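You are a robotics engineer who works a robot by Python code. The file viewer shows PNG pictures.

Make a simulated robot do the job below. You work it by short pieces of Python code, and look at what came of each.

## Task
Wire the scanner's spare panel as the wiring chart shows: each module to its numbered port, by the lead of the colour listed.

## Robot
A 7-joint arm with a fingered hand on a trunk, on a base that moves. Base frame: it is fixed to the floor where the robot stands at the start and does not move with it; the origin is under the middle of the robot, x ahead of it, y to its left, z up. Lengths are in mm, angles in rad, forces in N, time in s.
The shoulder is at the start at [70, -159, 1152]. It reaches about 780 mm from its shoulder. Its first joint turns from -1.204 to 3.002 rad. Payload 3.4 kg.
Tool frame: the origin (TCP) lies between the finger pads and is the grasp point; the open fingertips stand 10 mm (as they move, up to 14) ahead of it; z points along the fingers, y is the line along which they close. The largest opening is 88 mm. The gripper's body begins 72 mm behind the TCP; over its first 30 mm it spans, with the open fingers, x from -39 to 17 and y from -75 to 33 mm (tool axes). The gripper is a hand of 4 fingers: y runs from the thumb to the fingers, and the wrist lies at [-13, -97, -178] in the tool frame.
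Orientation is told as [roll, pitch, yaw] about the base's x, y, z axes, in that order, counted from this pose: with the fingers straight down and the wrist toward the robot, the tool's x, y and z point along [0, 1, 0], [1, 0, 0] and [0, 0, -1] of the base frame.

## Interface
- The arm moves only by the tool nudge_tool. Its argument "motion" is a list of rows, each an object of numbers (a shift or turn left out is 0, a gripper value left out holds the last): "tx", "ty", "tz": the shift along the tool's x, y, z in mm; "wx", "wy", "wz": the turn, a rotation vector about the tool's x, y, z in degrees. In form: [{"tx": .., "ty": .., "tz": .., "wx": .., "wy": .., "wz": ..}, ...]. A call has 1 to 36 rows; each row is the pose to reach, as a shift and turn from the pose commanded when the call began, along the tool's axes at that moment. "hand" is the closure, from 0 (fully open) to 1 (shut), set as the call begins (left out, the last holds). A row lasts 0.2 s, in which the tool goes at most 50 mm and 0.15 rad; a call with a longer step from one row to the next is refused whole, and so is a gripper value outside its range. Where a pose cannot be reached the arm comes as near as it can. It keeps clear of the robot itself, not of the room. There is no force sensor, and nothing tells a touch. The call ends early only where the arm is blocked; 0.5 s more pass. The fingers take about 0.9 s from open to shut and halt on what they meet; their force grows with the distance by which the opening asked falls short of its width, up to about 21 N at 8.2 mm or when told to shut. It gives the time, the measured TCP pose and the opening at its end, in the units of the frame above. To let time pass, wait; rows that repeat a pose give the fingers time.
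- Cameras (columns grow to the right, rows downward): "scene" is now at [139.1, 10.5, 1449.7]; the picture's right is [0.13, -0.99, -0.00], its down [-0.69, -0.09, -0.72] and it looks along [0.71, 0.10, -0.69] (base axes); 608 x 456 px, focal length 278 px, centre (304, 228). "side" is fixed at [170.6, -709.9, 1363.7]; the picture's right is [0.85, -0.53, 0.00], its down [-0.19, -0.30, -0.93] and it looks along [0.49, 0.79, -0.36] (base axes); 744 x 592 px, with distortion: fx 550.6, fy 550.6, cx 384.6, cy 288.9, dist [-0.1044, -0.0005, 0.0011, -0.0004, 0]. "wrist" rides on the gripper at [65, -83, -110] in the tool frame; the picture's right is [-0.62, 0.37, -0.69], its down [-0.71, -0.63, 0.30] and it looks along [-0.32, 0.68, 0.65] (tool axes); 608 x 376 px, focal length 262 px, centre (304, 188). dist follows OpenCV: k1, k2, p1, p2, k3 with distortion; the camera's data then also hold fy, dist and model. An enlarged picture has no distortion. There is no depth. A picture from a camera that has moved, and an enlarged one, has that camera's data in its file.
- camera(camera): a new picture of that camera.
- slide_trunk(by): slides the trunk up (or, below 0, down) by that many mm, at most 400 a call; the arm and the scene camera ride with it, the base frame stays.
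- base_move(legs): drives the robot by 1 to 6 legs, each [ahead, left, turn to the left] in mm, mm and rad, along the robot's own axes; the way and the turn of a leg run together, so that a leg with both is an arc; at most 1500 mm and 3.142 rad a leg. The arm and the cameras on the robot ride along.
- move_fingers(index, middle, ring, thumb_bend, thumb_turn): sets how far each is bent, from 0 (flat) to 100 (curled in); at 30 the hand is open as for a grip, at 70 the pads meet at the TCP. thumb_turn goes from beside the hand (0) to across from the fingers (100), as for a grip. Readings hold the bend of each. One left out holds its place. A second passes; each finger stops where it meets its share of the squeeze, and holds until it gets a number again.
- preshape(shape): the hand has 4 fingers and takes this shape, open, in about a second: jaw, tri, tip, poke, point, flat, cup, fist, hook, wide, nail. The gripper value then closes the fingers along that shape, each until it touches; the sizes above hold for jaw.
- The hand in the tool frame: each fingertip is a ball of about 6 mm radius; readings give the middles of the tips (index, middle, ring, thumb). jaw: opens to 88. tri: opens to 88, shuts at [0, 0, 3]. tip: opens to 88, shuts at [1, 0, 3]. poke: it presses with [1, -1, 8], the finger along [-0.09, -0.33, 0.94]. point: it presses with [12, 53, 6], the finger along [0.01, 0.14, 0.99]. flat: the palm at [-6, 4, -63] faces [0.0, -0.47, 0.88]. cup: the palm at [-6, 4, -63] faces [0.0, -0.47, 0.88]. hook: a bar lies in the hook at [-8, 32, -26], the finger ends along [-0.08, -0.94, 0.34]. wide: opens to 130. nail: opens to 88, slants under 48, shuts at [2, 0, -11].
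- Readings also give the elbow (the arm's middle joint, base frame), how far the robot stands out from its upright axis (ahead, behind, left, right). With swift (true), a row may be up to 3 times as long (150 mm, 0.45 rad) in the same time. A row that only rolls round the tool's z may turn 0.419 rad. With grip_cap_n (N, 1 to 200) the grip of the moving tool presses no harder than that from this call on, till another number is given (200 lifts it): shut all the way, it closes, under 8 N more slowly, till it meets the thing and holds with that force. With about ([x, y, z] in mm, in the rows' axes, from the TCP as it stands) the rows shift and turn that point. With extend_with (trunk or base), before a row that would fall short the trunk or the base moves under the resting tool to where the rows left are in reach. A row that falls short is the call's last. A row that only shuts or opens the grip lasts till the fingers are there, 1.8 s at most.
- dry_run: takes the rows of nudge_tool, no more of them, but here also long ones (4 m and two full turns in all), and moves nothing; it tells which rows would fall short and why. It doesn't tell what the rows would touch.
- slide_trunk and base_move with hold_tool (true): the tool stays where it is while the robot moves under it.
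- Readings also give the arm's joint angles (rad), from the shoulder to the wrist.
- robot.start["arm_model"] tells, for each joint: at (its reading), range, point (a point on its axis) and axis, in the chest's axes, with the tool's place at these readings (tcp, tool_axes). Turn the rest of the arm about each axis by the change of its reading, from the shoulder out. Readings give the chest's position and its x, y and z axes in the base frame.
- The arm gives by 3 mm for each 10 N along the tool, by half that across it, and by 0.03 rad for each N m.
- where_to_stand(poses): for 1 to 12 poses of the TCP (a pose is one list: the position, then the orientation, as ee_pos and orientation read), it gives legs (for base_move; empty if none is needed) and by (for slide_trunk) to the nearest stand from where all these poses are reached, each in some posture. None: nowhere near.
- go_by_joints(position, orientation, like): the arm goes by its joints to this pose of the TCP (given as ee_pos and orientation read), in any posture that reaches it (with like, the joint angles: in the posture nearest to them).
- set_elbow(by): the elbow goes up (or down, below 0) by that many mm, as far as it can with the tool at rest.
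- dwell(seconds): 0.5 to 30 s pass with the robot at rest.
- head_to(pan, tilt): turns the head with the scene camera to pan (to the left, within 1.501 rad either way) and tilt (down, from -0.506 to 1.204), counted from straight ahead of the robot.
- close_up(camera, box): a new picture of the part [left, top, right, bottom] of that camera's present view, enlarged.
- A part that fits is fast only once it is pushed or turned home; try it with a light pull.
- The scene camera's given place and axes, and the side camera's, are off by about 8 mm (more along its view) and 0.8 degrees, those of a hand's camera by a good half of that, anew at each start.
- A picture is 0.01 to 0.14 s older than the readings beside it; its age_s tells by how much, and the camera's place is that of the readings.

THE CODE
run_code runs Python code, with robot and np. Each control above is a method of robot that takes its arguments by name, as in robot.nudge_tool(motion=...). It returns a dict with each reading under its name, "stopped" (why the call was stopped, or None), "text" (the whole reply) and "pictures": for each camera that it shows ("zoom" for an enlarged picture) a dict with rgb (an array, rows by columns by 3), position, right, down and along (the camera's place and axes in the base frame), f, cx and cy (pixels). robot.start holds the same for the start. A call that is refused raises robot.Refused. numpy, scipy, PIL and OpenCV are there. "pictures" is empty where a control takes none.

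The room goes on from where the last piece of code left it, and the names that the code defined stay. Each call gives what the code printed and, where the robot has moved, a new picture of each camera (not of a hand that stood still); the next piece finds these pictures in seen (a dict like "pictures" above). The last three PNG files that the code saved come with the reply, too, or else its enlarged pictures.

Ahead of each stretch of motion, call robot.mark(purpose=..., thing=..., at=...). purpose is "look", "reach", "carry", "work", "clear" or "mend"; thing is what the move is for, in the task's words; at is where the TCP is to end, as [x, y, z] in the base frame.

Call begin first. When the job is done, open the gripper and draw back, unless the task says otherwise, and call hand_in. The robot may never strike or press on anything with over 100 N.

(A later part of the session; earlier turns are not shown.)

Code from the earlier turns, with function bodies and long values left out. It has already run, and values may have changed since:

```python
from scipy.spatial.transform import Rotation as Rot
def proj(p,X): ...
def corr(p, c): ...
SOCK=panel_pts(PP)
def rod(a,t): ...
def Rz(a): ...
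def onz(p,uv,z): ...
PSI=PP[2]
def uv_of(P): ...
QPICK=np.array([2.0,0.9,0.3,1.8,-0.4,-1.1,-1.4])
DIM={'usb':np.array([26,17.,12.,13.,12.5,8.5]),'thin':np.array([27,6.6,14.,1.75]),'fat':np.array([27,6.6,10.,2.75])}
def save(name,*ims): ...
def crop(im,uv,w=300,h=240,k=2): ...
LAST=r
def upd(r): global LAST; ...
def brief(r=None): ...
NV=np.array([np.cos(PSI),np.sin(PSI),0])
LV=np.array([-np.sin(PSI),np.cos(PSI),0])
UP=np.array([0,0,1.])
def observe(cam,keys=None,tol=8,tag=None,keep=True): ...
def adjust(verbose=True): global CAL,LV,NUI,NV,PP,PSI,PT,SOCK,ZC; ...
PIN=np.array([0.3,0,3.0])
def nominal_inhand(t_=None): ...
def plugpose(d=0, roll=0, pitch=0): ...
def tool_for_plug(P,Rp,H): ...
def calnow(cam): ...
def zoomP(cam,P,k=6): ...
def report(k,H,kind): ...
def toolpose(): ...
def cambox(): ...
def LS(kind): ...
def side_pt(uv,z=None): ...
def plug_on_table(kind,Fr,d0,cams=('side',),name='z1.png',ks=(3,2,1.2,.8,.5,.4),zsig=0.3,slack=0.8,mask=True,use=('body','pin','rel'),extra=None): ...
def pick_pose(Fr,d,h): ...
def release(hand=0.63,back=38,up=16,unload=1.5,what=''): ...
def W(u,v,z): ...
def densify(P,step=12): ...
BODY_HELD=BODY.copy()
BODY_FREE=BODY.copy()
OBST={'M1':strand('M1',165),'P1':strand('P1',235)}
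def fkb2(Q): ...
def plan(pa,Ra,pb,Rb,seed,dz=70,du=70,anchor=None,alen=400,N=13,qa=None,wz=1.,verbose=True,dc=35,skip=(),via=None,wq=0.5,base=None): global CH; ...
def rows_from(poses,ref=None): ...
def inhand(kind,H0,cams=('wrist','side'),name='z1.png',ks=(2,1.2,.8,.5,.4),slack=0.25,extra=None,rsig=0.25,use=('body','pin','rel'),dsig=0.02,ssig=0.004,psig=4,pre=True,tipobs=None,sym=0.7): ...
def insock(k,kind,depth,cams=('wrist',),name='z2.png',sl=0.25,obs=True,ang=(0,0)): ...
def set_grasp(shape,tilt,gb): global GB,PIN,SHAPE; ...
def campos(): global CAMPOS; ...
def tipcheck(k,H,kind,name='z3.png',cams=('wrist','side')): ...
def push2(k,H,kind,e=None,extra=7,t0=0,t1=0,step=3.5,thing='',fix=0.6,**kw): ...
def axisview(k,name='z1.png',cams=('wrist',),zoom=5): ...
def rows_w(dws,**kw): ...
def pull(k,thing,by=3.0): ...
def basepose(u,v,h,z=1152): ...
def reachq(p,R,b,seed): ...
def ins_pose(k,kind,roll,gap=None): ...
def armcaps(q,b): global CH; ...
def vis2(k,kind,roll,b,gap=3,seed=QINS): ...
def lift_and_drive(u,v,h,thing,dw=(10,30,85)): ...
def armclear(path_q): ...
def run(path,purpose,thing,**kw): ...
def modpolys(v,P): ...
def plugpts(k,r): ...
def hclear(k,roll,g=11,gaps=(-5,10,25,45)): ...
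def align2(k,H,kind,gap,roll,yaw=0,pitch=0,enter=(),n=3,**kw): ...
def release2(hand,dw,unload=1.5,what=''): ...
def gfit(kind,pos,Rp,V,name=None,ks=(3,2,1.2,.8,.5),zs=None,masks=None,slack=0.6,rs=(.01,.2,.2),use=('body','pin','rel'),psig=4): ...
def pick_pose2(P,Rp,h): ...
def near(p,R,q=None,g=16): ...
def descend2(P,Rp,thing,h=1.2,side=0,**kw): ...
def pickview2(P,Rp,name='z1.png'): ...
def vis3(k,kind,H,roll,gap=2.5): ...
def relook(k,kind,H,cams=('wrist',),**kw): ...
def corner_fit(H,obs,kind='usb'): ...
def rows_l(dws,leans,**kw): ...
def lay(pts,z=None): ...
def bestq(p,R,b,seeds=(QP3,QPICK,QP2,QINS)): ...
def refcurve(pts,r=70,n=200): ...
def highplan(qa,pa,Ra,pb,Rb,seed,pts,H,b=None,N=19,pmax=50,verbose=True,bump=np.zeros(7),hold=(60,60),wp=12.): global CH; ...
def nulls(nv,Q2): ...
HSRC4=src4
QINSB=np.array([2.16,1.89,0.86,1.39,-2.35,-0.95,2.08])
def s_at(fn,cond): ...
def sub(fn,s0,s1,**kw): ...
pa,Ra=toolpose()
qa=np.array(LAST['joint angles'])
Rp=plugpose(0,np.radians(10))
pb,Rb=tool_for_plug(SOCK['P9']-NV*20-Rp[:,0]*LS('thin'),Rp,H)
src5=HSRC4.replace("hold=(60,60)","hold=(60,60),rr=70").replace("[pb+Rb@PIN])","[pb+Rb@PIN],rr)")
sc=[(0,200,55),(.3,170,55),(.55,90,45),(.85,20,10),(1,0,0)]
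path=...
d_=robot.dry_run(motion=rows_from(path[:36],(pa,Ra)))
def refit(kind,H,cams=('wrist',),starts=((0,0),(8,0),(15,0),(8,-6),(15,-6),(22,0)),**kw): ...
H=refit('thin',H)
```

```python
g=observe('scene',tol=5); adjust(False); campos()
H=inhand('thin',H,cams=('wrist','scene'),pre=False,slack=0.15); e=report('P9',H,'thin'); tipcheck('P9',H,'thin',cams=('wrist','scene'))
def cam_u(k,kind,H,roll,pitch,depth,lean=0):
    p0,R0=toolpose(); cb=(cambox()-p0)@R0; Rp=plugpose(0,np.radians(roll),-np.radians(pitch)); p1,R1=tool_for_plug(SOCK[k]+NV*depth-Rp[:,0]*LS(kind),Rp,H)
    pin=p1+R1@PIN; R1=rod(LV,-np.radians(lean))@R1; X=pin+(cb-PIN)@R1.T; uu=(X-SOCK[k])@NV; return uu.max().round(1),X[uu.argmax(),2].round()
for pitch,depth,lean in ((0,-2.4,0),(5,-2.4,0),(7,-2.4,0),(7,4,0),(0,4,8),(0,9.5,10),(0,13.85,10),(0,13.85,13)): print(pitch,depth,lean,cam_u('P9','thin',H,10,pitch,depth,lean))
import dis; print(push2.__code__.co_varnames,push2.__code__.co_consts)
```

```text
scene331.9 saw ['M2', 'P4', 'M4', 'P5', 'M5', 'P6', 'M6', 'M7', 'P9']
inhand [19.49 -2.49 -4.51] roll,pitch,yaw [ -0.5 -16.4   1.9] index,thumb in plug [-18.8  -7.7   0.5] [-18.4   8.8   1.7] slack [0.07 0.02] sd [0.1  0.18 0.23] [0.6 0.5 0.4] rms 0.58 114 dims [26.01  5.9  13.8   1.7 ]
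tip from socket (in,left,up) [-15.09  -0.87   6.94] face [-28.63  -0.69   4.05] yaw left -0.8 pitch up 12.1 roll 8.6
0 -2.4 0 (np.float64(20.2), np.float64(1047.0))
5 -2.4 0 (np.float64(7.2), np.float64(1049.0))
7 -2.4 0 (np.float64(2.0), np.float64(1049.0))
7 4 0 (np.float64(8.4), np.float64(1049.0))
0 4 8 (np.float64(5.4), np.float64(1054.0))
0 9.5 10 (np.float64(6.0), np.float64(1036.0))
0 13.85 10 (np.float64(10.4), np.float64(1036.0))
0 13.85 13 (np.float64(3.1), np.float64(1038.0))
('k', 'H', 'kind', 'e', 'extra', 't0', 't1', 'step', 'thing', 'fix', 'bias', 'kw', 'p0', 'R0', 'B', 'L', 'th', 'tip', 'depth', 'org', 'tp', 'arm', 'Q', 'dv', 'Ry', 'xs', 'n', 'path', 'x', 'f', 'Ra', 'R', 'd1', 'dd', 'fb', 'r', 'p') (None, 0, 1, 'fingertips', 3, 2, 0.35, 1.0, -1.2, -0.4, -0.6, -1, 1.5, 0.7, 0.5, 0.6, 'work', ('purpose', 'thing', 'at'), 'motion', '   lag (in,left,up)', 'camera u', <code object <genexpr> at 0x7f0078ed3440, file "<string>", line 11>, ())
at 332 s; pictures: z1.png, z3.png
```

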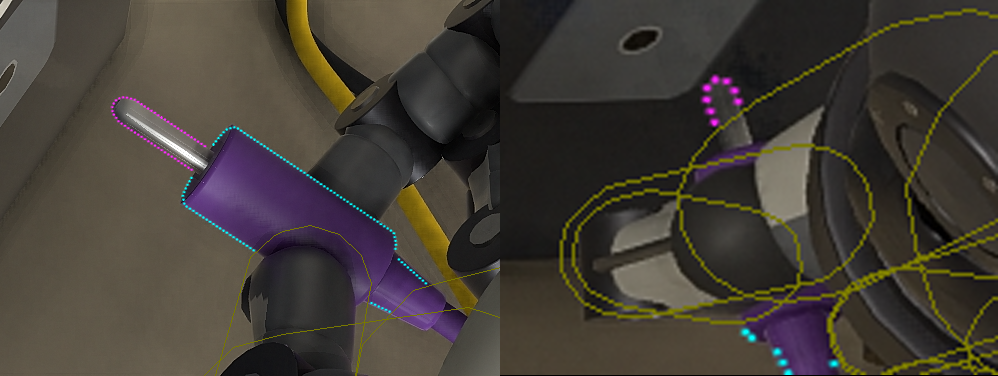

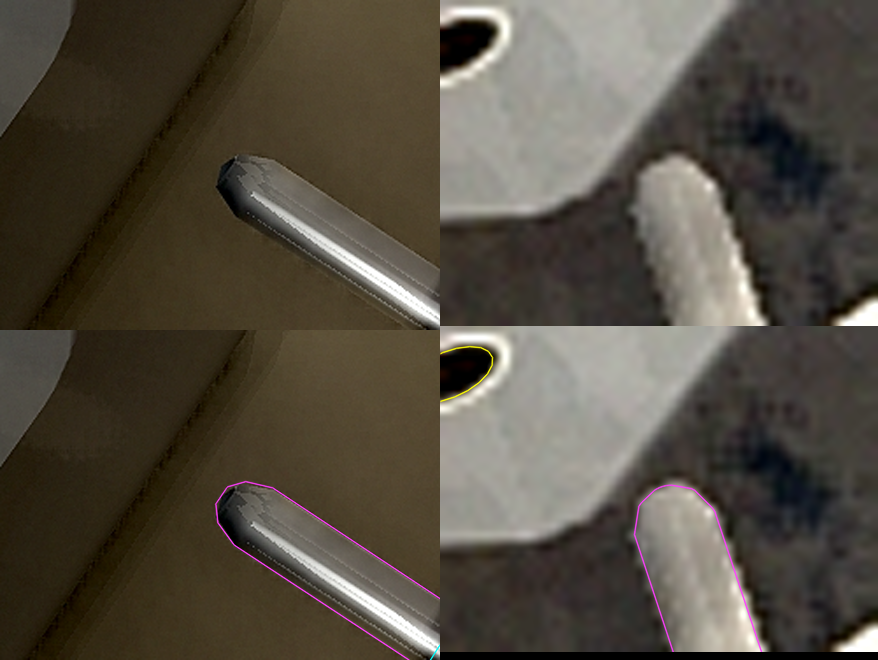

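```python
robot.mark(purpose='carry',thing='purple lead plug to port 9',at=(toolpose()[0]+NV*12-UP*6).tolist())
align2('P9',H,'thin',gap=2.4,roll=9,yaw=0,pitch=9.5)
observe('wrist',tol=5); observe('scene',tol=5); adjust(False)
H=inhand('thin',H,cams=('wrist','scene'),pre=False,slack=0.15); e=report('P9',H,'thin'); tipcheck('P9',H,'thin',cams=('wrist','scene')); print('camera u',max(uv_of(x)[0] for x in cambox()).round(1))
```

```text
t 333.2 pos [889.8, -118.7, 884.6] ori [0.486, 0.169, -1.52] gap 4.3 q [1.463, 1.674, 1.318, 1.257, -2.093, -0.902, 2.089] elbow [514.3, -33.5, 1146.0] chest [251.2, 323.4, 1151.3] tips [2.1, 5.8, -10.9] [2.3, -10.7, -12.0]  ["joints allow a turn about the tool's z of: [0.873, -1.745]"]
   err [-0.8   1.28  1.09] [ 0.27  0.03 -0.27]
wrist333.2 saw []
scene333.2 saw ['M2', 'P4', 'M4', 'P5', 'M5', 'P6', 'M7', 'P9']
inhand [19.76 -3.15 -5.2 ] roll,pitch,yaw [ -0.6 -16.9   2.7] index,thumb in plug [-19.   -8.1  -0.1] [-18.3   8.4   1.1] slack [ 0.05 -0.06] sd [0.12 0.23 0.31] [0.6 0.8 0.6] rms 0.65 107 dims [25.93  5.87 13.76  1.7 ]
tip from socket (in,left,up) [-2.26  0.83  0.66] face [-15.9    0.75  -1.75] yaw left 0.4 pitch up 10.0 roll 8.8
camera u -3.5
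at 333 s; pictures: scene, wrist, side, z1.png, z3.png
```

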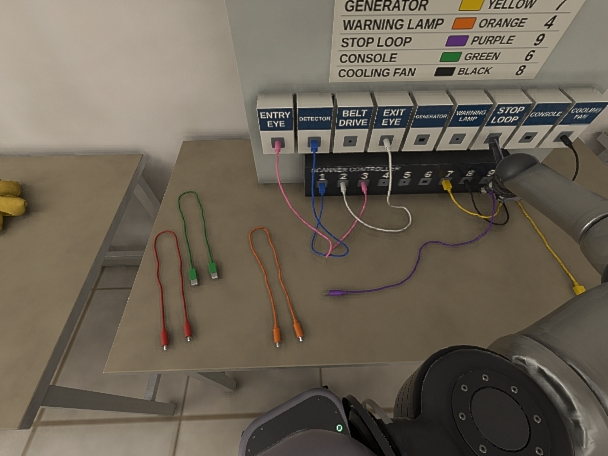

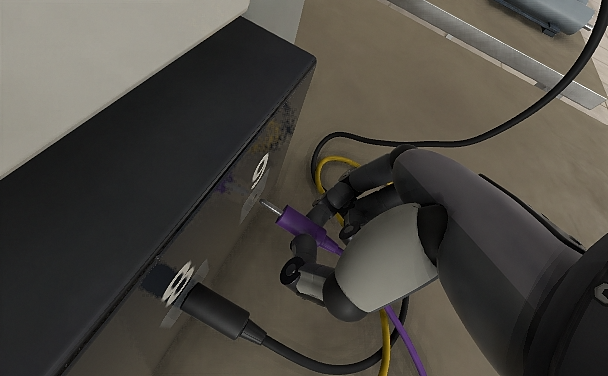

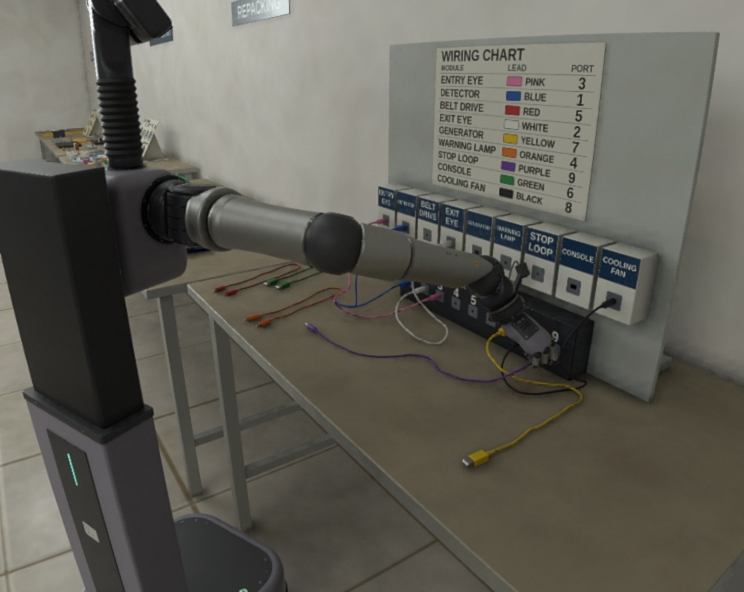

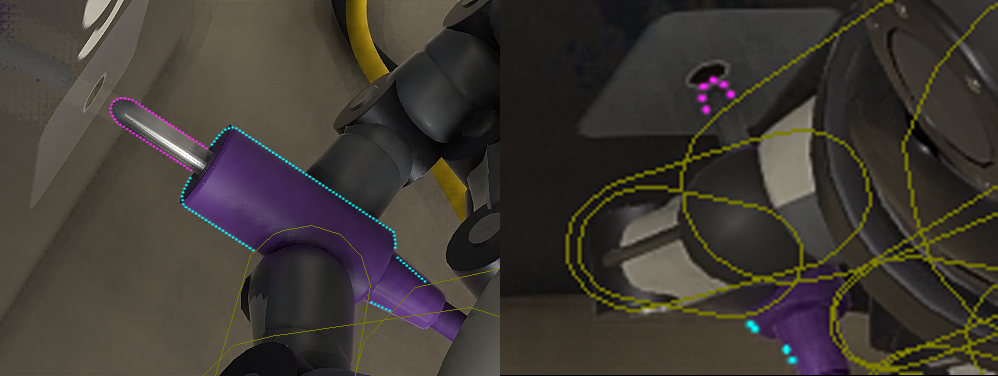

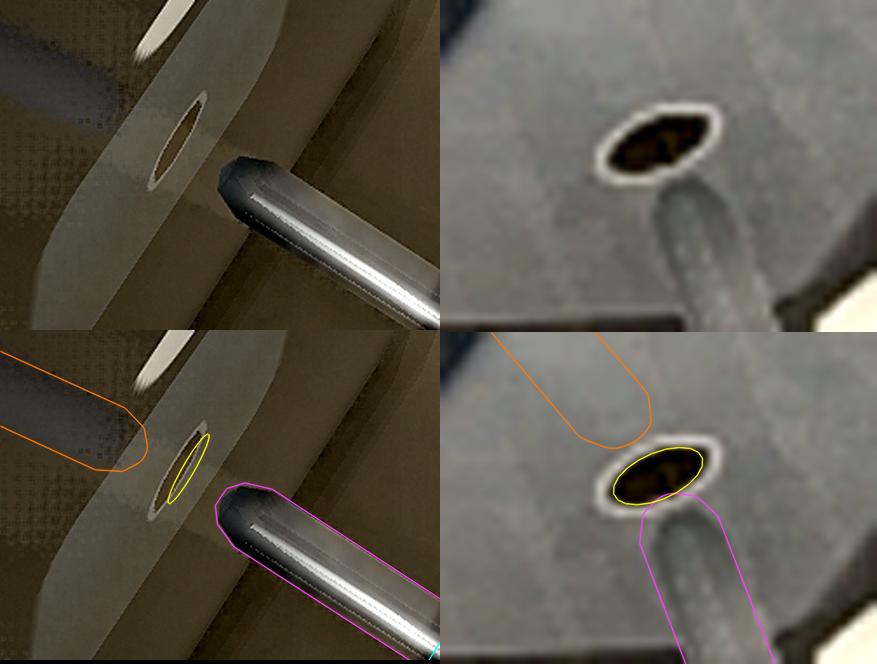

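```python
def tiprel(k,r,**d):
    A=[];b_=[]; B=plugpose()
    for c_,(h,t) in d.items():
        v,sc_=tipcheck.v[c_]; p0=proj(v,SOCK[k]); J=np.array([(proj(v,SOCK[k]+B[:,i]*2*(-1 if i==0 else 1))-p0)/2*(-1 if i==0 else 1) for i in range(3)]).T*sc_
        A.append(J); b_.append(np.array(t,float)-h)
    A=np.concatenate(A); b_=np.concatenate(b_); x=np.linalg.lstsq(A,b_,rcond=None)[0]; print('centre',x.round(2),'res px',(A@x-b_).round(1),'sd/px',np.sqrt(np.diag(np.linalg.inv(A.T@A))).round(3)); return x+[r,0,0]
print(tiprel('P9',1.7,wrist=((177,141),(250,188)),scene=((658,143),(693,212))))
```

```text
centre [-4.39 -0.03 -0.4 ] res px [ 2.6 -1.7 -2.7 -0.5] sd/px [0.06  0.076 0.102]
[-2.69  -0.027 -0.395]
at 333 s; pictures: none, as the robot has not moved
```

```python
def enter(k,H,kind,c0,steps,thing,**kw):
    # c0: the centre of the pin's round end now (in,left,up); steps: (centre depth, plug pitch, hand lean, left bias, up bias)
    p0,R0=toolpose(); B=plugpose(); tips=np.array(LAST['fingertips']); mid=(tips[0]+tips[3])/2; r=DIM[kind][3] if kind!='usb' else 0
    ct=H[0]+H[1][:,0]*(LS(kind)-r); arm=B.T@R0@(mid-ct); D=B.T@R0@H[1][:,0]; ph0=np.arcsin(D[2]); yw0=np.arctan2(D[1],D[0]); path=[]
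    off=p0+R0@ct-B@np.array(c0,float)
    for c_,ph,la,bl,bu in steps:
        f=1-ph/np.degrees(ph0) if abs(ph0)>.02 else 1; f=float(np.clip(f,0,1))*(c_>0)
        a=Rz(-yw0*f)@rod(np.array([0,1.,0]),ph0-np.radians(ph))@arm; R=rod(LV,-np.radians(la))@R0
        path.append((off+B@(np.array([c_,bl,bu])+a)-R@mid,R))
    robot.mark(purpose='work',thing=thing,at=path[-1][0].tolist()); upd(robot.nudge_tool(motion=rows_from(path,(p0,R0)),**kw)); brief()
    push2.lag=B.T@(path[-1][0]-toolpose()[0]); print('lag',push2.lag.round(1),'camera u',max(uv_of(x)[0] for x in cambox()).round(1))
enter('P9',H,'thin',(-4.3,0.15,-0.25),[(-2,10,0,0,0),(0.3,10,0,0,0),(2.2,9.5,0.5,0,0),(3.3,6,2.5,0,0),(4.5,3,4.5,0,0),(6,0,6,0,0.3),(7.5,0,7,0,0.3)],'purple lead plug into port 9',grip_cap_n=200)
H=insock('P9','thin',9,cams=('wrist','scene'),sl=0.6); axisview('P9')
```

```text
t 335.2 pos [901.3, -119.7, 890.7] ori [0.602, 0.166, -1.504] gap 3.4 q [1.464, 1.695, 1.297, 1.288, -2.176, -0.805, 2.217] elbow [509.1, -38.6, 1144.2] chest [250.3, 320.7, 1150.7] tips [3.1, 6.7, -9.9] [1.4, -8.5, -12.9]  ["joints allow a turn about the tool's z of: [1.047, -0.698]"]
lag [ 3.6  0.9 -0. ] camera u -11.0
wrist335.2 saw []
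insock P9 depth 11.34 gap 2.51 pitch up,yaw left [1.9 5.8] slack [ 0.41  0.61 -1.47  0.13] rms 0.54 83 index,thumb in plug [-23.1  -6.3   0.1] [-24.6   8.7   4.1]
at 335 s; pictures: scene, wrist, side, z2.png, z1.png
```

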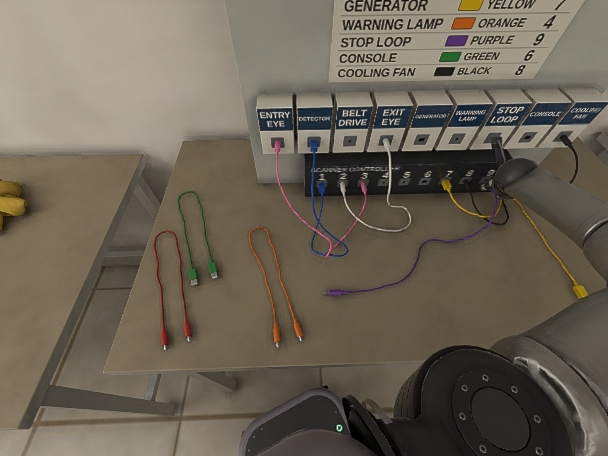

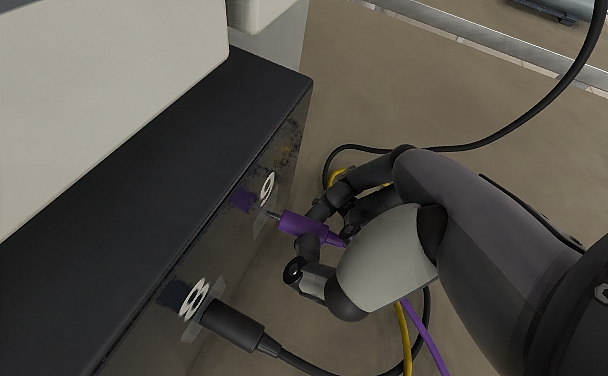

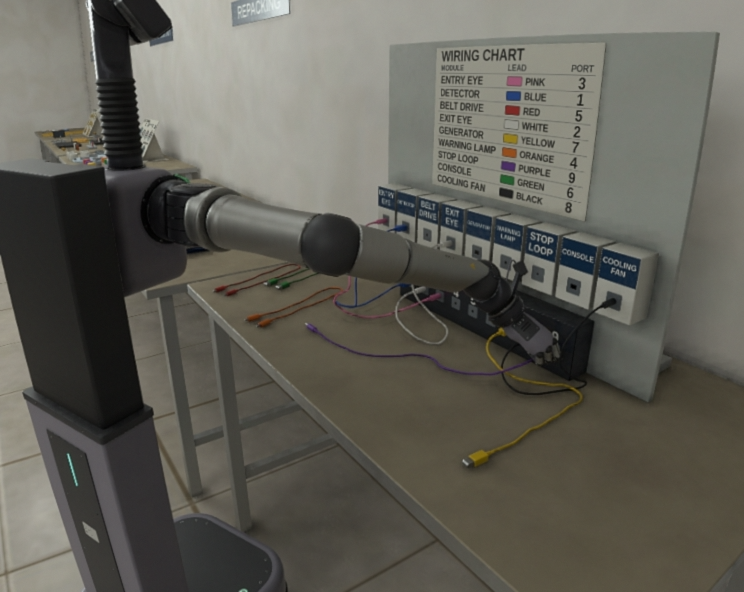

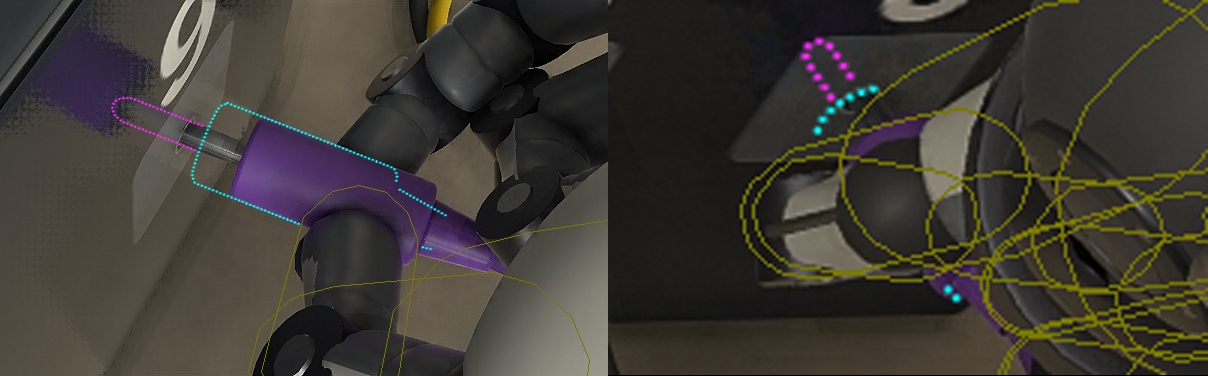

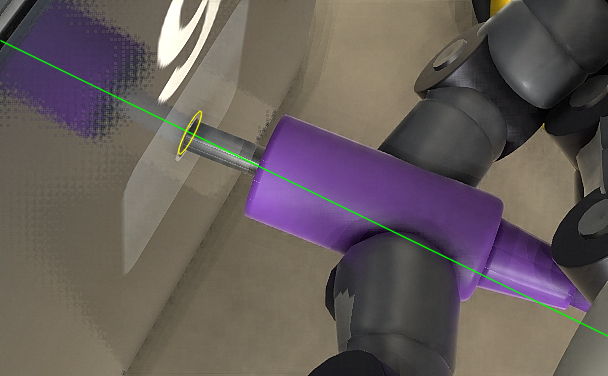

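```python
observe('scene',tol=5); adjust(False)
H=insock('P9','thin',5.5,cams=('wrist','scene'),sl=0.6,obs=False,ang=(0,4))
v=zoomP('scene',SOCK['P9']-NV*18,6); save('z1.png',np.clip(crop(v['rgb'],proj(v,SOCK['P9']-NV*18),240,180,3)*1.8,0,255).astype(np.uint8))
```

```text
scene335.2 saw ['M2', 'P4', 'M4', 'P5', 'M5', 'P6', 'M7']
insock P9 depth 5.05 gap 8.80 pitch up,yaw left [-0.3  5. ] slack [-0.12  0.49  0.05 -0.13] rms 0.48 72 index,thumb in plug [-16.7  -6.6  -0.9] [-18.6   8.3   3. ]
at 335 s; pictures: z2.png, z1.png
```

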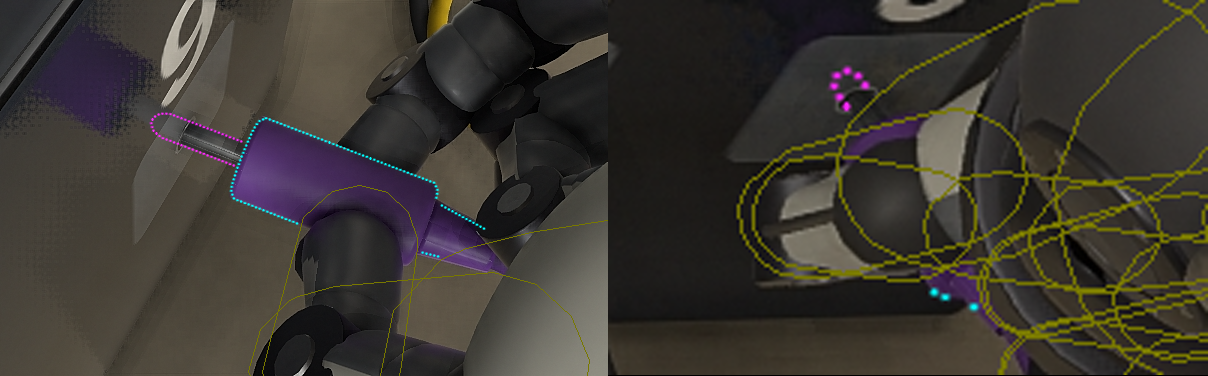

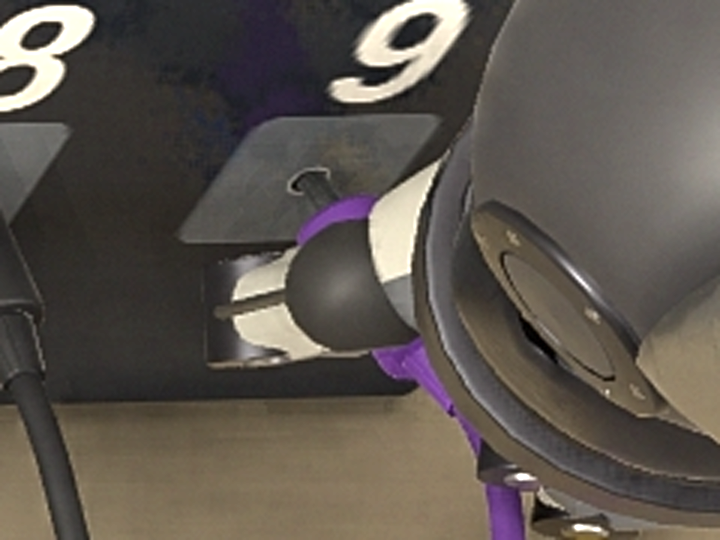

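```python
robot.mark(purpose='work',thing='purple lead plug into port 9',at=(toolpose()[0]+NV*9+LV*2.5).tolist())
rows_l([[0.3,2,0],[3,2.8,0],[6.5,3,0],[10,3,0],[13,3,0]],[0,0.2,0.6,1.0,1.3],grip_cap_n=200)
axisview('P9')
```

```text
t 336.6 pos [909.1, -116.4, 889.5] ori [0.625, 0.164, -1.501] gap 3.6 q [1.463, 1.665, 1.283, 1.257, -2.183, -0.777, 2.243] elbow [515.3, -29.3, 1142.3] chest [248.2, 321.1, 1152.2] tips [3.1, 6.9, -9.4] [1.4, -8.5, -12.9]  ["joints allow a turn about the tool's z of: [0.873, -0.698]"]
went [6.46 0.37 0.38] lag [10.2  3.5 -0.4] camera u -8.2
at 337 s; pictures: scene, wrist, side, z1.png
```

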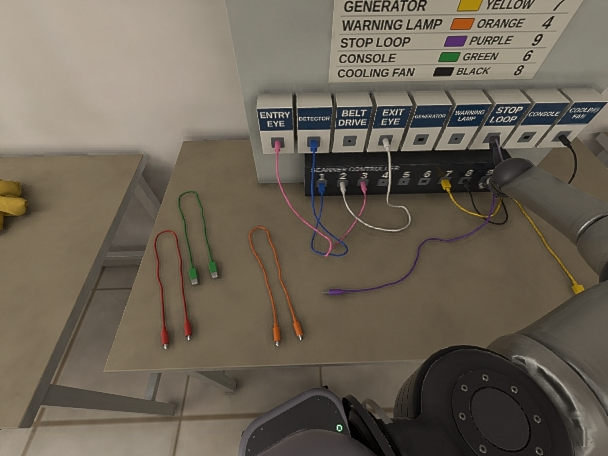

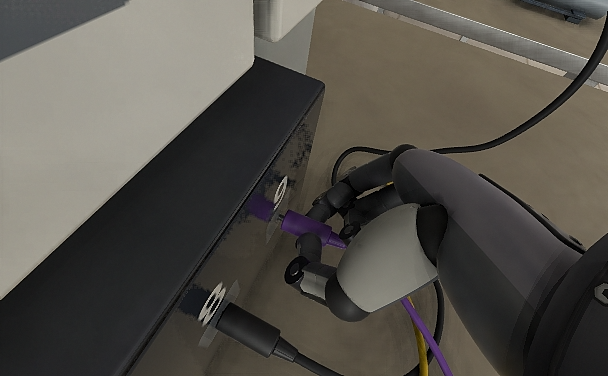

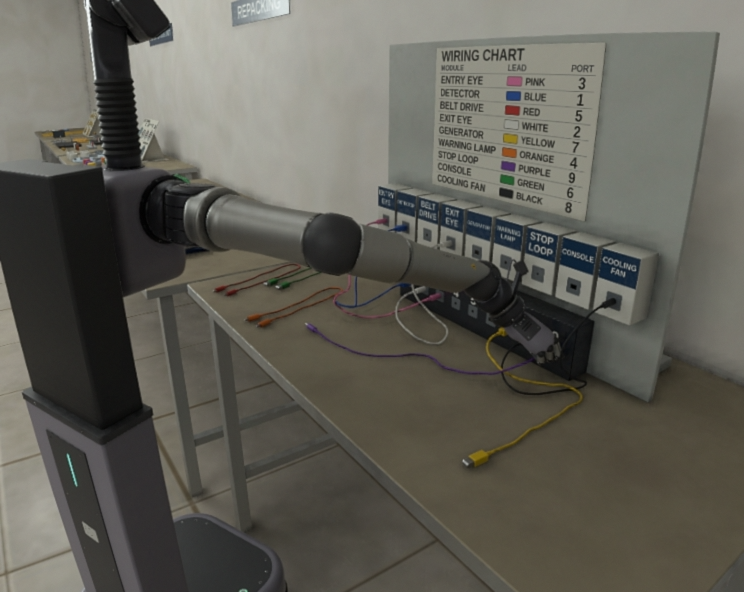

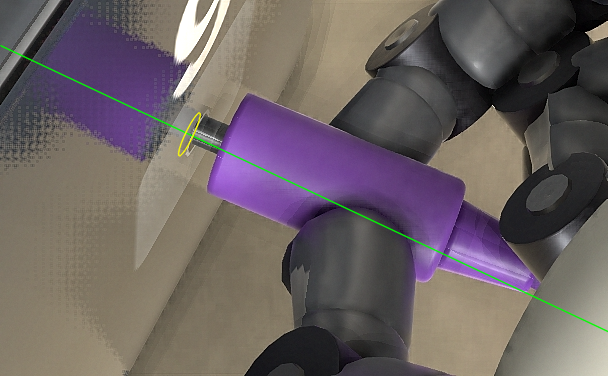

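```python
observe('scene',tol=5); adjust(False)
H=insock('P9','thin',10,cams=('wrist','scene'),sl=0.6,obs=False,ang=(0,3))
```

```text
scene336.6 saw ['M2', 'P4', 'M4', 'P5', 'M5', 'P6', 'M7']
insock P9 depth 10.09 gap 3.76 pitch up,yaw left [1.1 3.7] slack [ 0.63 -0.48  0.11 -0.6 ] rms 0.48 73 index,thumb in plug [-15.1  -7.4  -0.5] [-17.5   7.6   3.8]
at 337 s; pictures: z2.png
```

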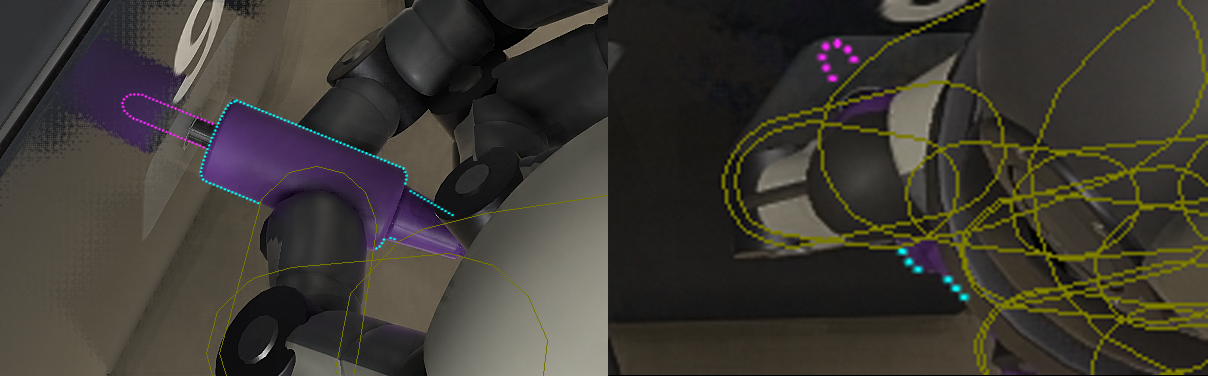

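```python
robot.mark(purpose='work',thing='purple lead plug into port 9',at=(toolpose()[0]+NV*4+LV*1.5).tolist())
rows_w([[0,1.3,0.2],[1,2.2,0.4],[3,2.4,0.4]],grip_cap_n=200)
axisview('P9')
```

```text
t 337.6 pos [910.8, -115.1, 889.3] ori [0.628, 0.163, -1.503] gap 3.4 q [1.464, 1.655, 1.283, 1.248, -2.183, -0.777, 2.246] elbow [517.2, -32.8, 1142.5] chest [249.4, 319.7, 1151.3] tips [2.8, 8.3, -8.8] [1.4, -8.5, -12.9]  ["joints allow a turn about the tool's z of: [0.873, -0.698]"]
went [ 4.89  2.56 -0.9 ] lag [8.3 3.4 0.9] camera u -3.5
at 338 s; pictures: scene, wrist, side, z1.png
```

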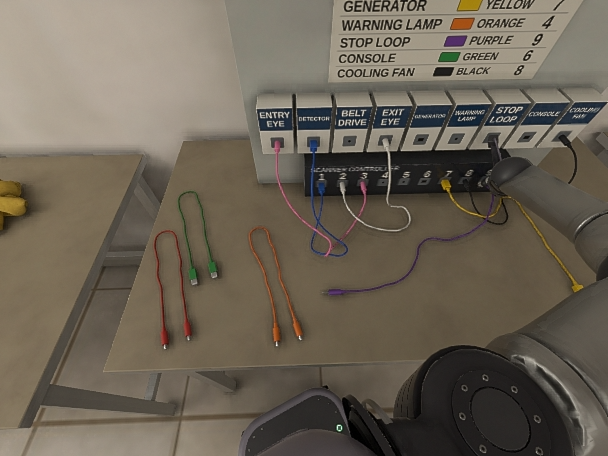

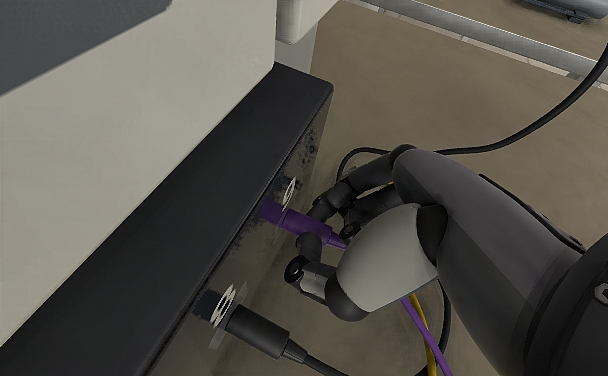

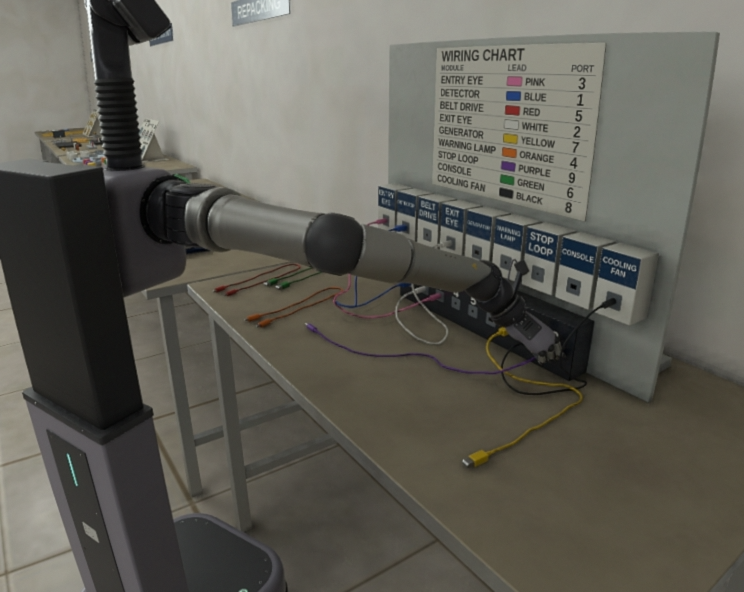

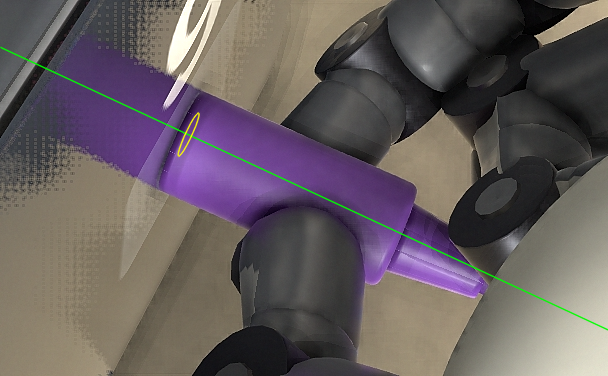

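```python
push2.lag=push2.lag*[1,1.4,1]
pull('P9','purple lead plug in port 9',by=4)
```

```text
t 338.6 pos [909.7, -115.7, 889.4] ori [0.631, 0.168, -1.492] gap 2.7 q [1.468, 1.682, 1.283, 1.283, -2.196, -0.775, 2.25] elbow [512.4, -34.2, 1141.7] chest [252.0, 320.5, 1151.0] tips [2.8, 8.3, -8.8] [1.9, -8.0, -13.3]  ["joints allow a turn about the tool's z of: [1.047, -0.698]"]
went [-2.52  0.47 -0.44] lag [-1.5  1.   0.7] camera u -6.7
at 339 s; pictures: scene, wrist, side, z2.png
```

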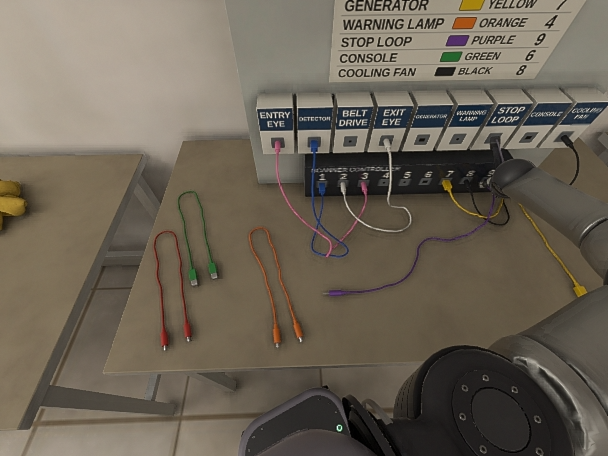

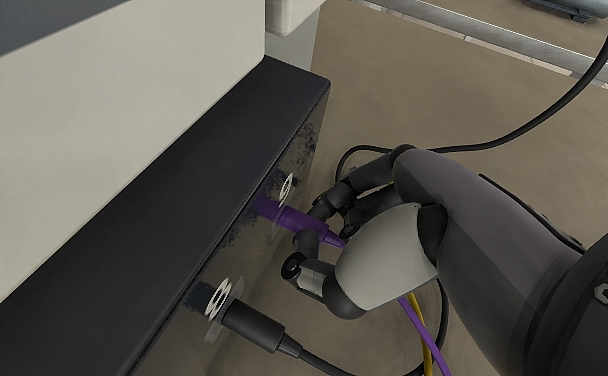

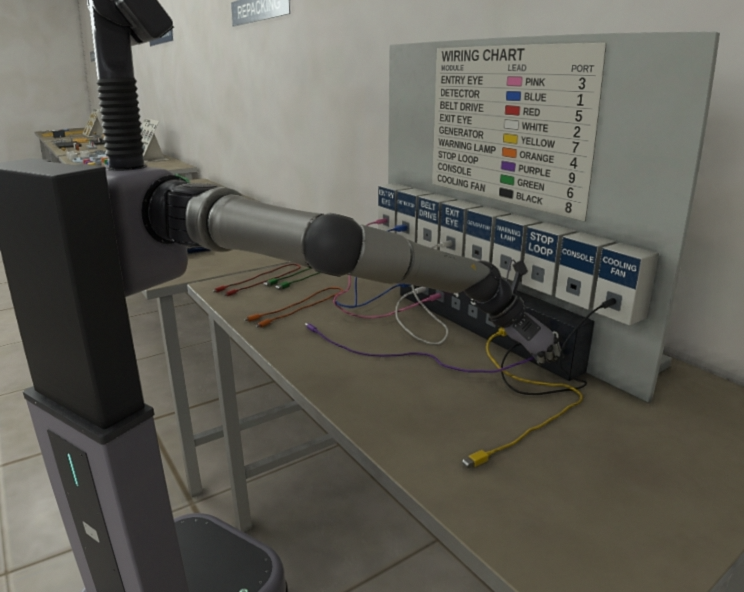

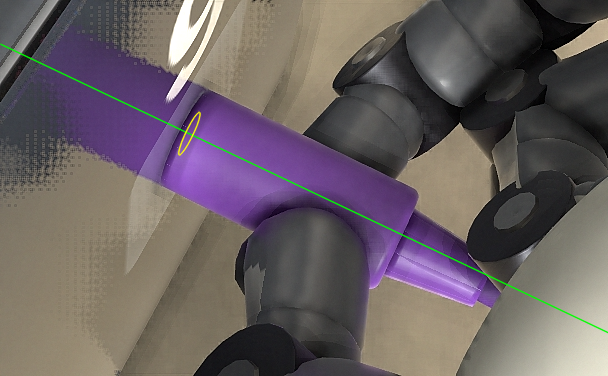

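```python
release(hand=0.76,back=42,up=26,unload=1.2,what='purple lead plug in port 9')
observe('wrist',tol=5); observe('scene',tol=5); adjust(False)
cs=corr(robot.camera(camera='scene')['pictures']['scene'],calnow('scene')); F0=onz(cs,(329,292),ZC); F1=onz(cs,(345,291),ZC); d0=np.arctan2(*(F0-F1)[[1,0]])
Fr,d=plug_on_table('thin',F0,d0,cams=('side','scene'),ks=(4,3,2,1.2,.8,.5,.4))
print(np.degrees(d-PSI))
```

```text
t 340.1 pos [865.4, -121.6, 916.4] ori [0.632, 0.166, -1.495] gap 21.1 q [1.501, 1.876, 1.349, 1.503, -2.244, -0.864, 2.217] elbow [461.9, -53.7, 1148.8] chest [251.7, 321.3, 1152.7] tips [3.1, 17.7, -9.1] [2.0, -18.6, -11.2]  ["joints allow a turn about the tool's z of: [1.396, -2.094]"]
   err [-1.56  1.31  2.09] [-0.01 -0.1  -0.06]
wrist340.1 saw []
scene340.1 saw ['M2', 'P4', 'M4', 'P5', 'M5', 'P6', 'M6', 'M7']
plug [615.17 296.77 855.58] uv [-280.  217.] deg 94.5 scale -0.008 slack [-0.2  -0.12] sd [0.21 0.47 0.23 0.  ] rms 0.90 158
90.87089258309975
at 340 s; pictures: scene, wrist, side, z1.png
```

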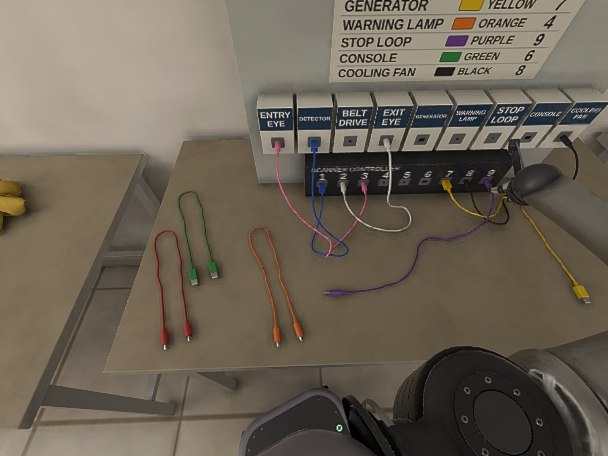

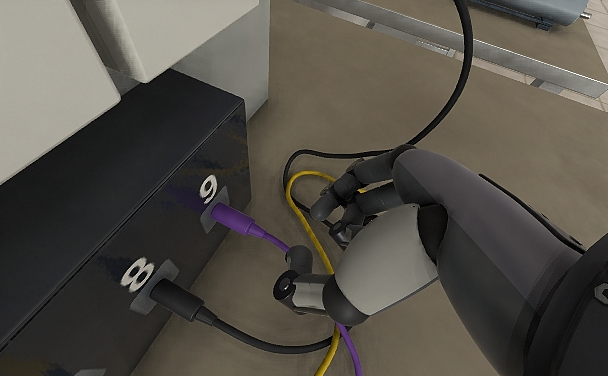

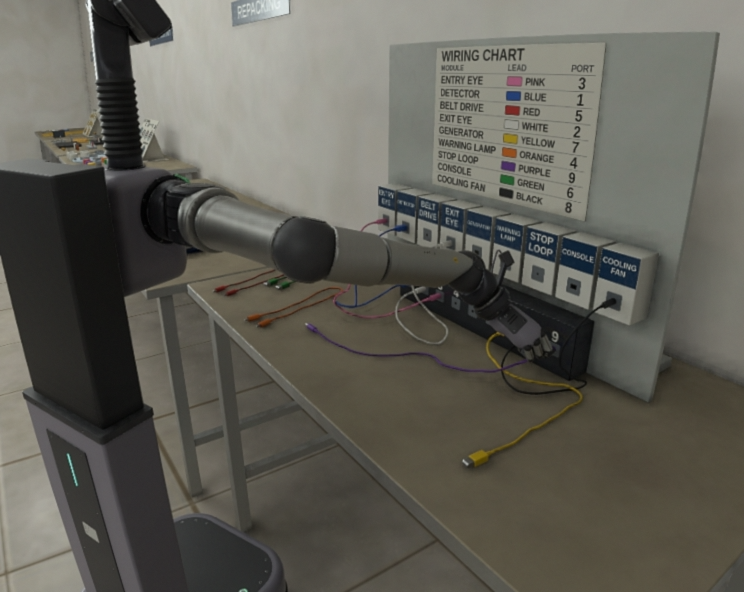

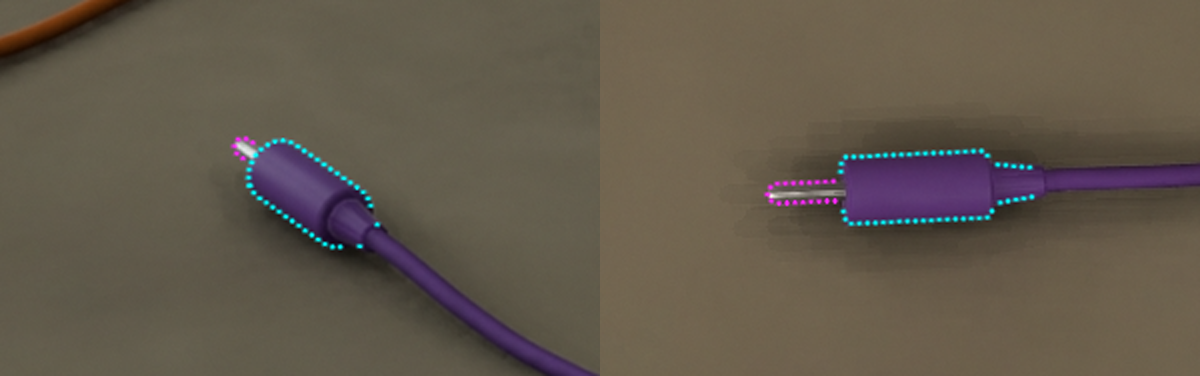

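```python
OBST['plugs']=np.r_[OBST['plugs'],plugpts('P9',6)]
pp=pick_pose(Fr,d,1.5); set_grasp('tip',42,16); pg=pick_pose(W(-222,475,ZC),PSI+np.radians(195),2.3); p6=ins_pose('P6','usb',0); set_grasp('tip',37,16); m7=ins_pose('M7','usb',0); set_grasp('nail',33,19); m6=ins_pose('M6','thin',0); set_grasp('nail',35,19)
QT=np.array([1.9,1.9,1.,2.2,-1.2,-1.0,.3]); res=[]
for z in (1152,1210):
 for u0 in (-642,-670,-700,-740):
  for v0 in (270,300,330):
   for h in (-0.1,0.1,0.25,0.42,0.6):
    b=basepose(u0,v0,h,z); o=[reachq(*pp,b,QT),reachq(*m6,b,QINSB),reachq(*pg,b,QPICK),reachq(*p6,b,QINSB),reachq(*m7,b,QINSB)]
    res.append((min(x[0] for x in o[:2]),min(x[0] for x in o),z,u0,v0,h,['%.2f/%.1f'%(m,q[3]) for m,q in o]))
for r_ in sorted(res,key=lambda r:-r[1])[:8]: print(r_[2:])
print()
for r_ in sorted([r for r in res if r[2]==1152],key=lambda r:-r[0])[:14]: print(r_[2:])
```

```text
(1152, -700, 330, 0.6, ['0.20/2.3', '0.57/1.0', '0.50/0.7', '0.27/1.4', '0.32/0.4'])
(1152, -700, 300, 0.6, ['0.16/2.4', '0.53/1.1', '0.45/0.5', '0.26/1.5', '0.64/0.7'])
(1152, -670, 330, 0.42, ['0.14/2.4', '0.55/1.2', '0.55/0.7', '0.28/1.5', '0.70/0.8'])
(1210, -670, 330, 0.6, ['0.12/2.2', '0.61/1.1', '0.64/0.8', '0.11/1.4', '0.73/0.8'])
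(1152, -670, 330, 0.6, ['0.11/2.4', '0.60/1.2', '0.67/1.0', '0.20/1.5', '0.74/0.8'])
(1210, -670, 330, 0.42, ['0.25/2.2', '0.58/1.1', '0.22/0.3', '0.11/1.4', '0.76/0.8'])
(1152, -670, 300, 0.42, ['0.09/2.4', '0.52/1.3', '0.49/0.5', '0.24/1.6', '0.59/1.0'])
(1152, -642, 330, 0.25, ['0.09/2.4', '0.61/1.3', '0.51/0.7', '0.25/1.6', '0.72/1.0'])

(1152, -700, 300, -0.1, ['0.36/2.2', '0.46/0.5', '-1.00/0.5', '0.29/1.0', '-1.00/0.5'])
(1152, -740, 330, 0.42, ['0.34/2.2', '0.41/0.4', '-1.00/0.1', '0.34/1.1', '-1.00/0.1'])
(1152, -740, 330, 0.6, ['0.33/2.2', '0.49/0.5', '-1.00/0.1', '0.40/1.2', '-1.00/0.3'])
(1152, -700, 270, -0.1, ['0.30/2.2', '0.64/0.7', '-1.00/0.6', '0.25/1.0', '-1.00/0.2'])
(1152, -740, 300, 0.42, ['0.29/2.2', '0.67/0.7', '-1.00/0.1', '0.29/1.2', '-1.00/0.1'])
(1152, -740, 270, 0.1, ['0.29/2.1', '0.39/0.4', '-1.00/0.5', '0.27/0.9', '-1.00/0.5'])
(1152, -670, 330, -0.1, ['0.28/2.2', '0.73/0.8', '-1.00/0.6', '0.30/1.2', '-1.00/0.1'])
(1152, -740, 300, 0.6, ['0.27/2.2', '0.66/0.8', '-1.00/0.1', '0.34/1.2', '-1.00/0.2'])
(1152, -740, 270, 0.42, ['0.26/2.3', '0.80/0.9', '-1.00/0.5', '0.25/1.2', '0.44/0.5'])
(1152, -670, 300, -0.1, ['0.26/2.3', '0.86/0.9', '-1.00/0.6', '0.26/1.2', '0.56/0.6'])
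(1152, -700, 330, 0.25, ['0.25/2.3', '0.82/0.9', '-1.00/0.5', '0.30/1.3', '-1.00/0.2'])
(1152, -740, 270, 0.6, ['0.23/2.3', '0.57/0.9', '-1.00/0.1', '0.28/1.3', '0.49/0.5'])
(1152, -700, 330, 0.42, ['0.22/2.3', '0.71/0.9', '-1.00/0.3', '0.30/1.3', '0.39/0.4'])
(1152, -700, 330, 0.1, ['0.22/2.2', '0.66/0.7', '-1.00/0.5', '0.30/1.2', '-1.00/0.4'])
at 340 s; pictures: none, as the robot has not moved
```

```python
cpts=[(345,291),(365,289),(390,284),(410,274),(419,258),(422,245),(432,240),(455,239)]
OBST['purple']=densify([onz(cs,p_,853) for p_ in cpts]+[side_pt((470,372),858),side_pt((505,372),872),SOCK['P9']-NV*65-UP*8,SOCK['P9']-NV*38]); print([tuple(int(x) for x in (*uv_of(P),P[2])) for P in OBST['purple'][::5]])
BB=(-730,288,0.42); b=basepose(*BB); qa=np.array(LAST['joint angles']); CH=b; x,R,_,_=fkb2(np.array([qa])); p0,R0=x[0],R[0]
BODY=BODY_FREE; p1,R1=pick_pose(Fr,d,28)
path=plan(p0,R0,p1,R1,QT,qa=qa,base=b,verbose=1,dz=75); q3=plan.em[-1]; print(plan.clear[2].round()); P=armcaps(q3,b); print('elbow',uv_of(P[3]).round(),P[3,2].round())
BODY=BODY_HELD; Rp6=plugpose(); p4,R4=tool_for_plug(SOCK['M6']-NV*17-Rp6[:,0]*LS('thin'),Rp6,nominal_inhand(np.radians(28)))
plan(p1,R1,p4,R4,QINSB,qa=q3,base=b,verbose=1); q4=plan.em[-1]; P=armcaps(q4,b); print('elbow',uv_of(P[3]).round(),P[3,2].round())
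```

```text
[(-275, 182, 853), (-270, 127, 853), (-258, 71, 853), (-232, 25, 853), (-191, -3, 853), (-156, -35, 853), (-151, -90, 853), (-134, -135, 858), (-106, -181, 869), (-65, -215, 891)]
rows 17 cost 6.8 q end [ 1.47  1.9   1.08  2.32 -2.58 -0.35  1.62] emulated [ 1.47  1.9   1.08  2.32 -2.58 -0.35  1.62] min margin 0.15 min clear z 26 u 140 lead 9
   0 [-145. -186.] 921.0 dir [0.99 0.11 0.03] clear z 70 u 140 lead 51 
   2 [-152. -147.] 932.0 dir [0.95 0.31 0.09] clear z 79 u 145 lead 60 
   4 [-165.  -92.] 939.0 dir [0.83 0.54 0.16] clear z 84 u 151 lead 81 
   6 [-182.  -32.] 943.0 dir [0.65 0.73 0.22] clear z 87 u 161 lead 90 
   8 [-203.   31.] 946.0 dir [0.43 0.86 0.26] clear z 89 u 176 lead 86 
   10 [-229.   97.] 948.0 dir [0.18 0.94 0.27] clear z 91 u 197 lead 86 
   12 [-264.  169.] 938.0 dir [-0.05  0.97  0.22] clear z 84 u 230 lead 54 
   14 [-284.  202.] 893.0 dir [-0.09  0.99  0.07] clear z 43 u 247 lead 21 
   16 [-280.  203.] 874.0 dir [-0.08  1.   -0.  ] clear z 26 u 242 lead 9 
[51. 55. 60. 74. 81. 87. 90. 91. 86. 86. 86. 73. 54. 36. 21. 11.  9.]
elbow [-551. -104.] 1146.0
rows 16 cost 6.4 q end [ 1.56  1.45  1.66  1.09 -2.32 -1.28  1.88] emulated [ 1.56  1.45  1.66  1.09 -2.32 -1.28  1.88] min margin 0.11 min clear z 35 u 15 lead 14
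   0 [-282.  202.] 884.0 dir [-0.07  1.    0.02] clear z 35 u 245 lead 14 
   2 [-269.  171.] 936.0 dir [0.04 0.99 0.11] clear z 85 u 235 lead 53 
   4 [-228.  105.] 959.0 dir [0.29 0.95 0.11] clear z 108 u 197 lead 88 
   6 [-193.   38.] 973.0 dir [0.53 0.85 0.06] clear z 123 u 167 lead 90 
   8 [-162.  -27.] 986.0 dir [ 0.73  0.69 -0.  ] clear z 138 u 138 lead 115 
   10 [-131.  -88.] 1000.0 dir [ 0.87  0.48 -0.07] clear z 150 u 103 lead 125 
   12 [ -90. -139.] 1014.0 dir [ 0.96  0.24 -0.12] clear z 163 u 60 lead 124 
   14 [ -52. -158.] 1022.0 dir [ 0.99  0.09 -0.12] clear z 171 u 22 lead 109 
   15 [ -46. -160.] 1023.0 dir [ 0.99  0.06 -0.12] clear z 172 u 15 lead 108 
elbow [-434.  -53.] 1155.0
at 340 s; pictures: none, as the robot has not moved
```

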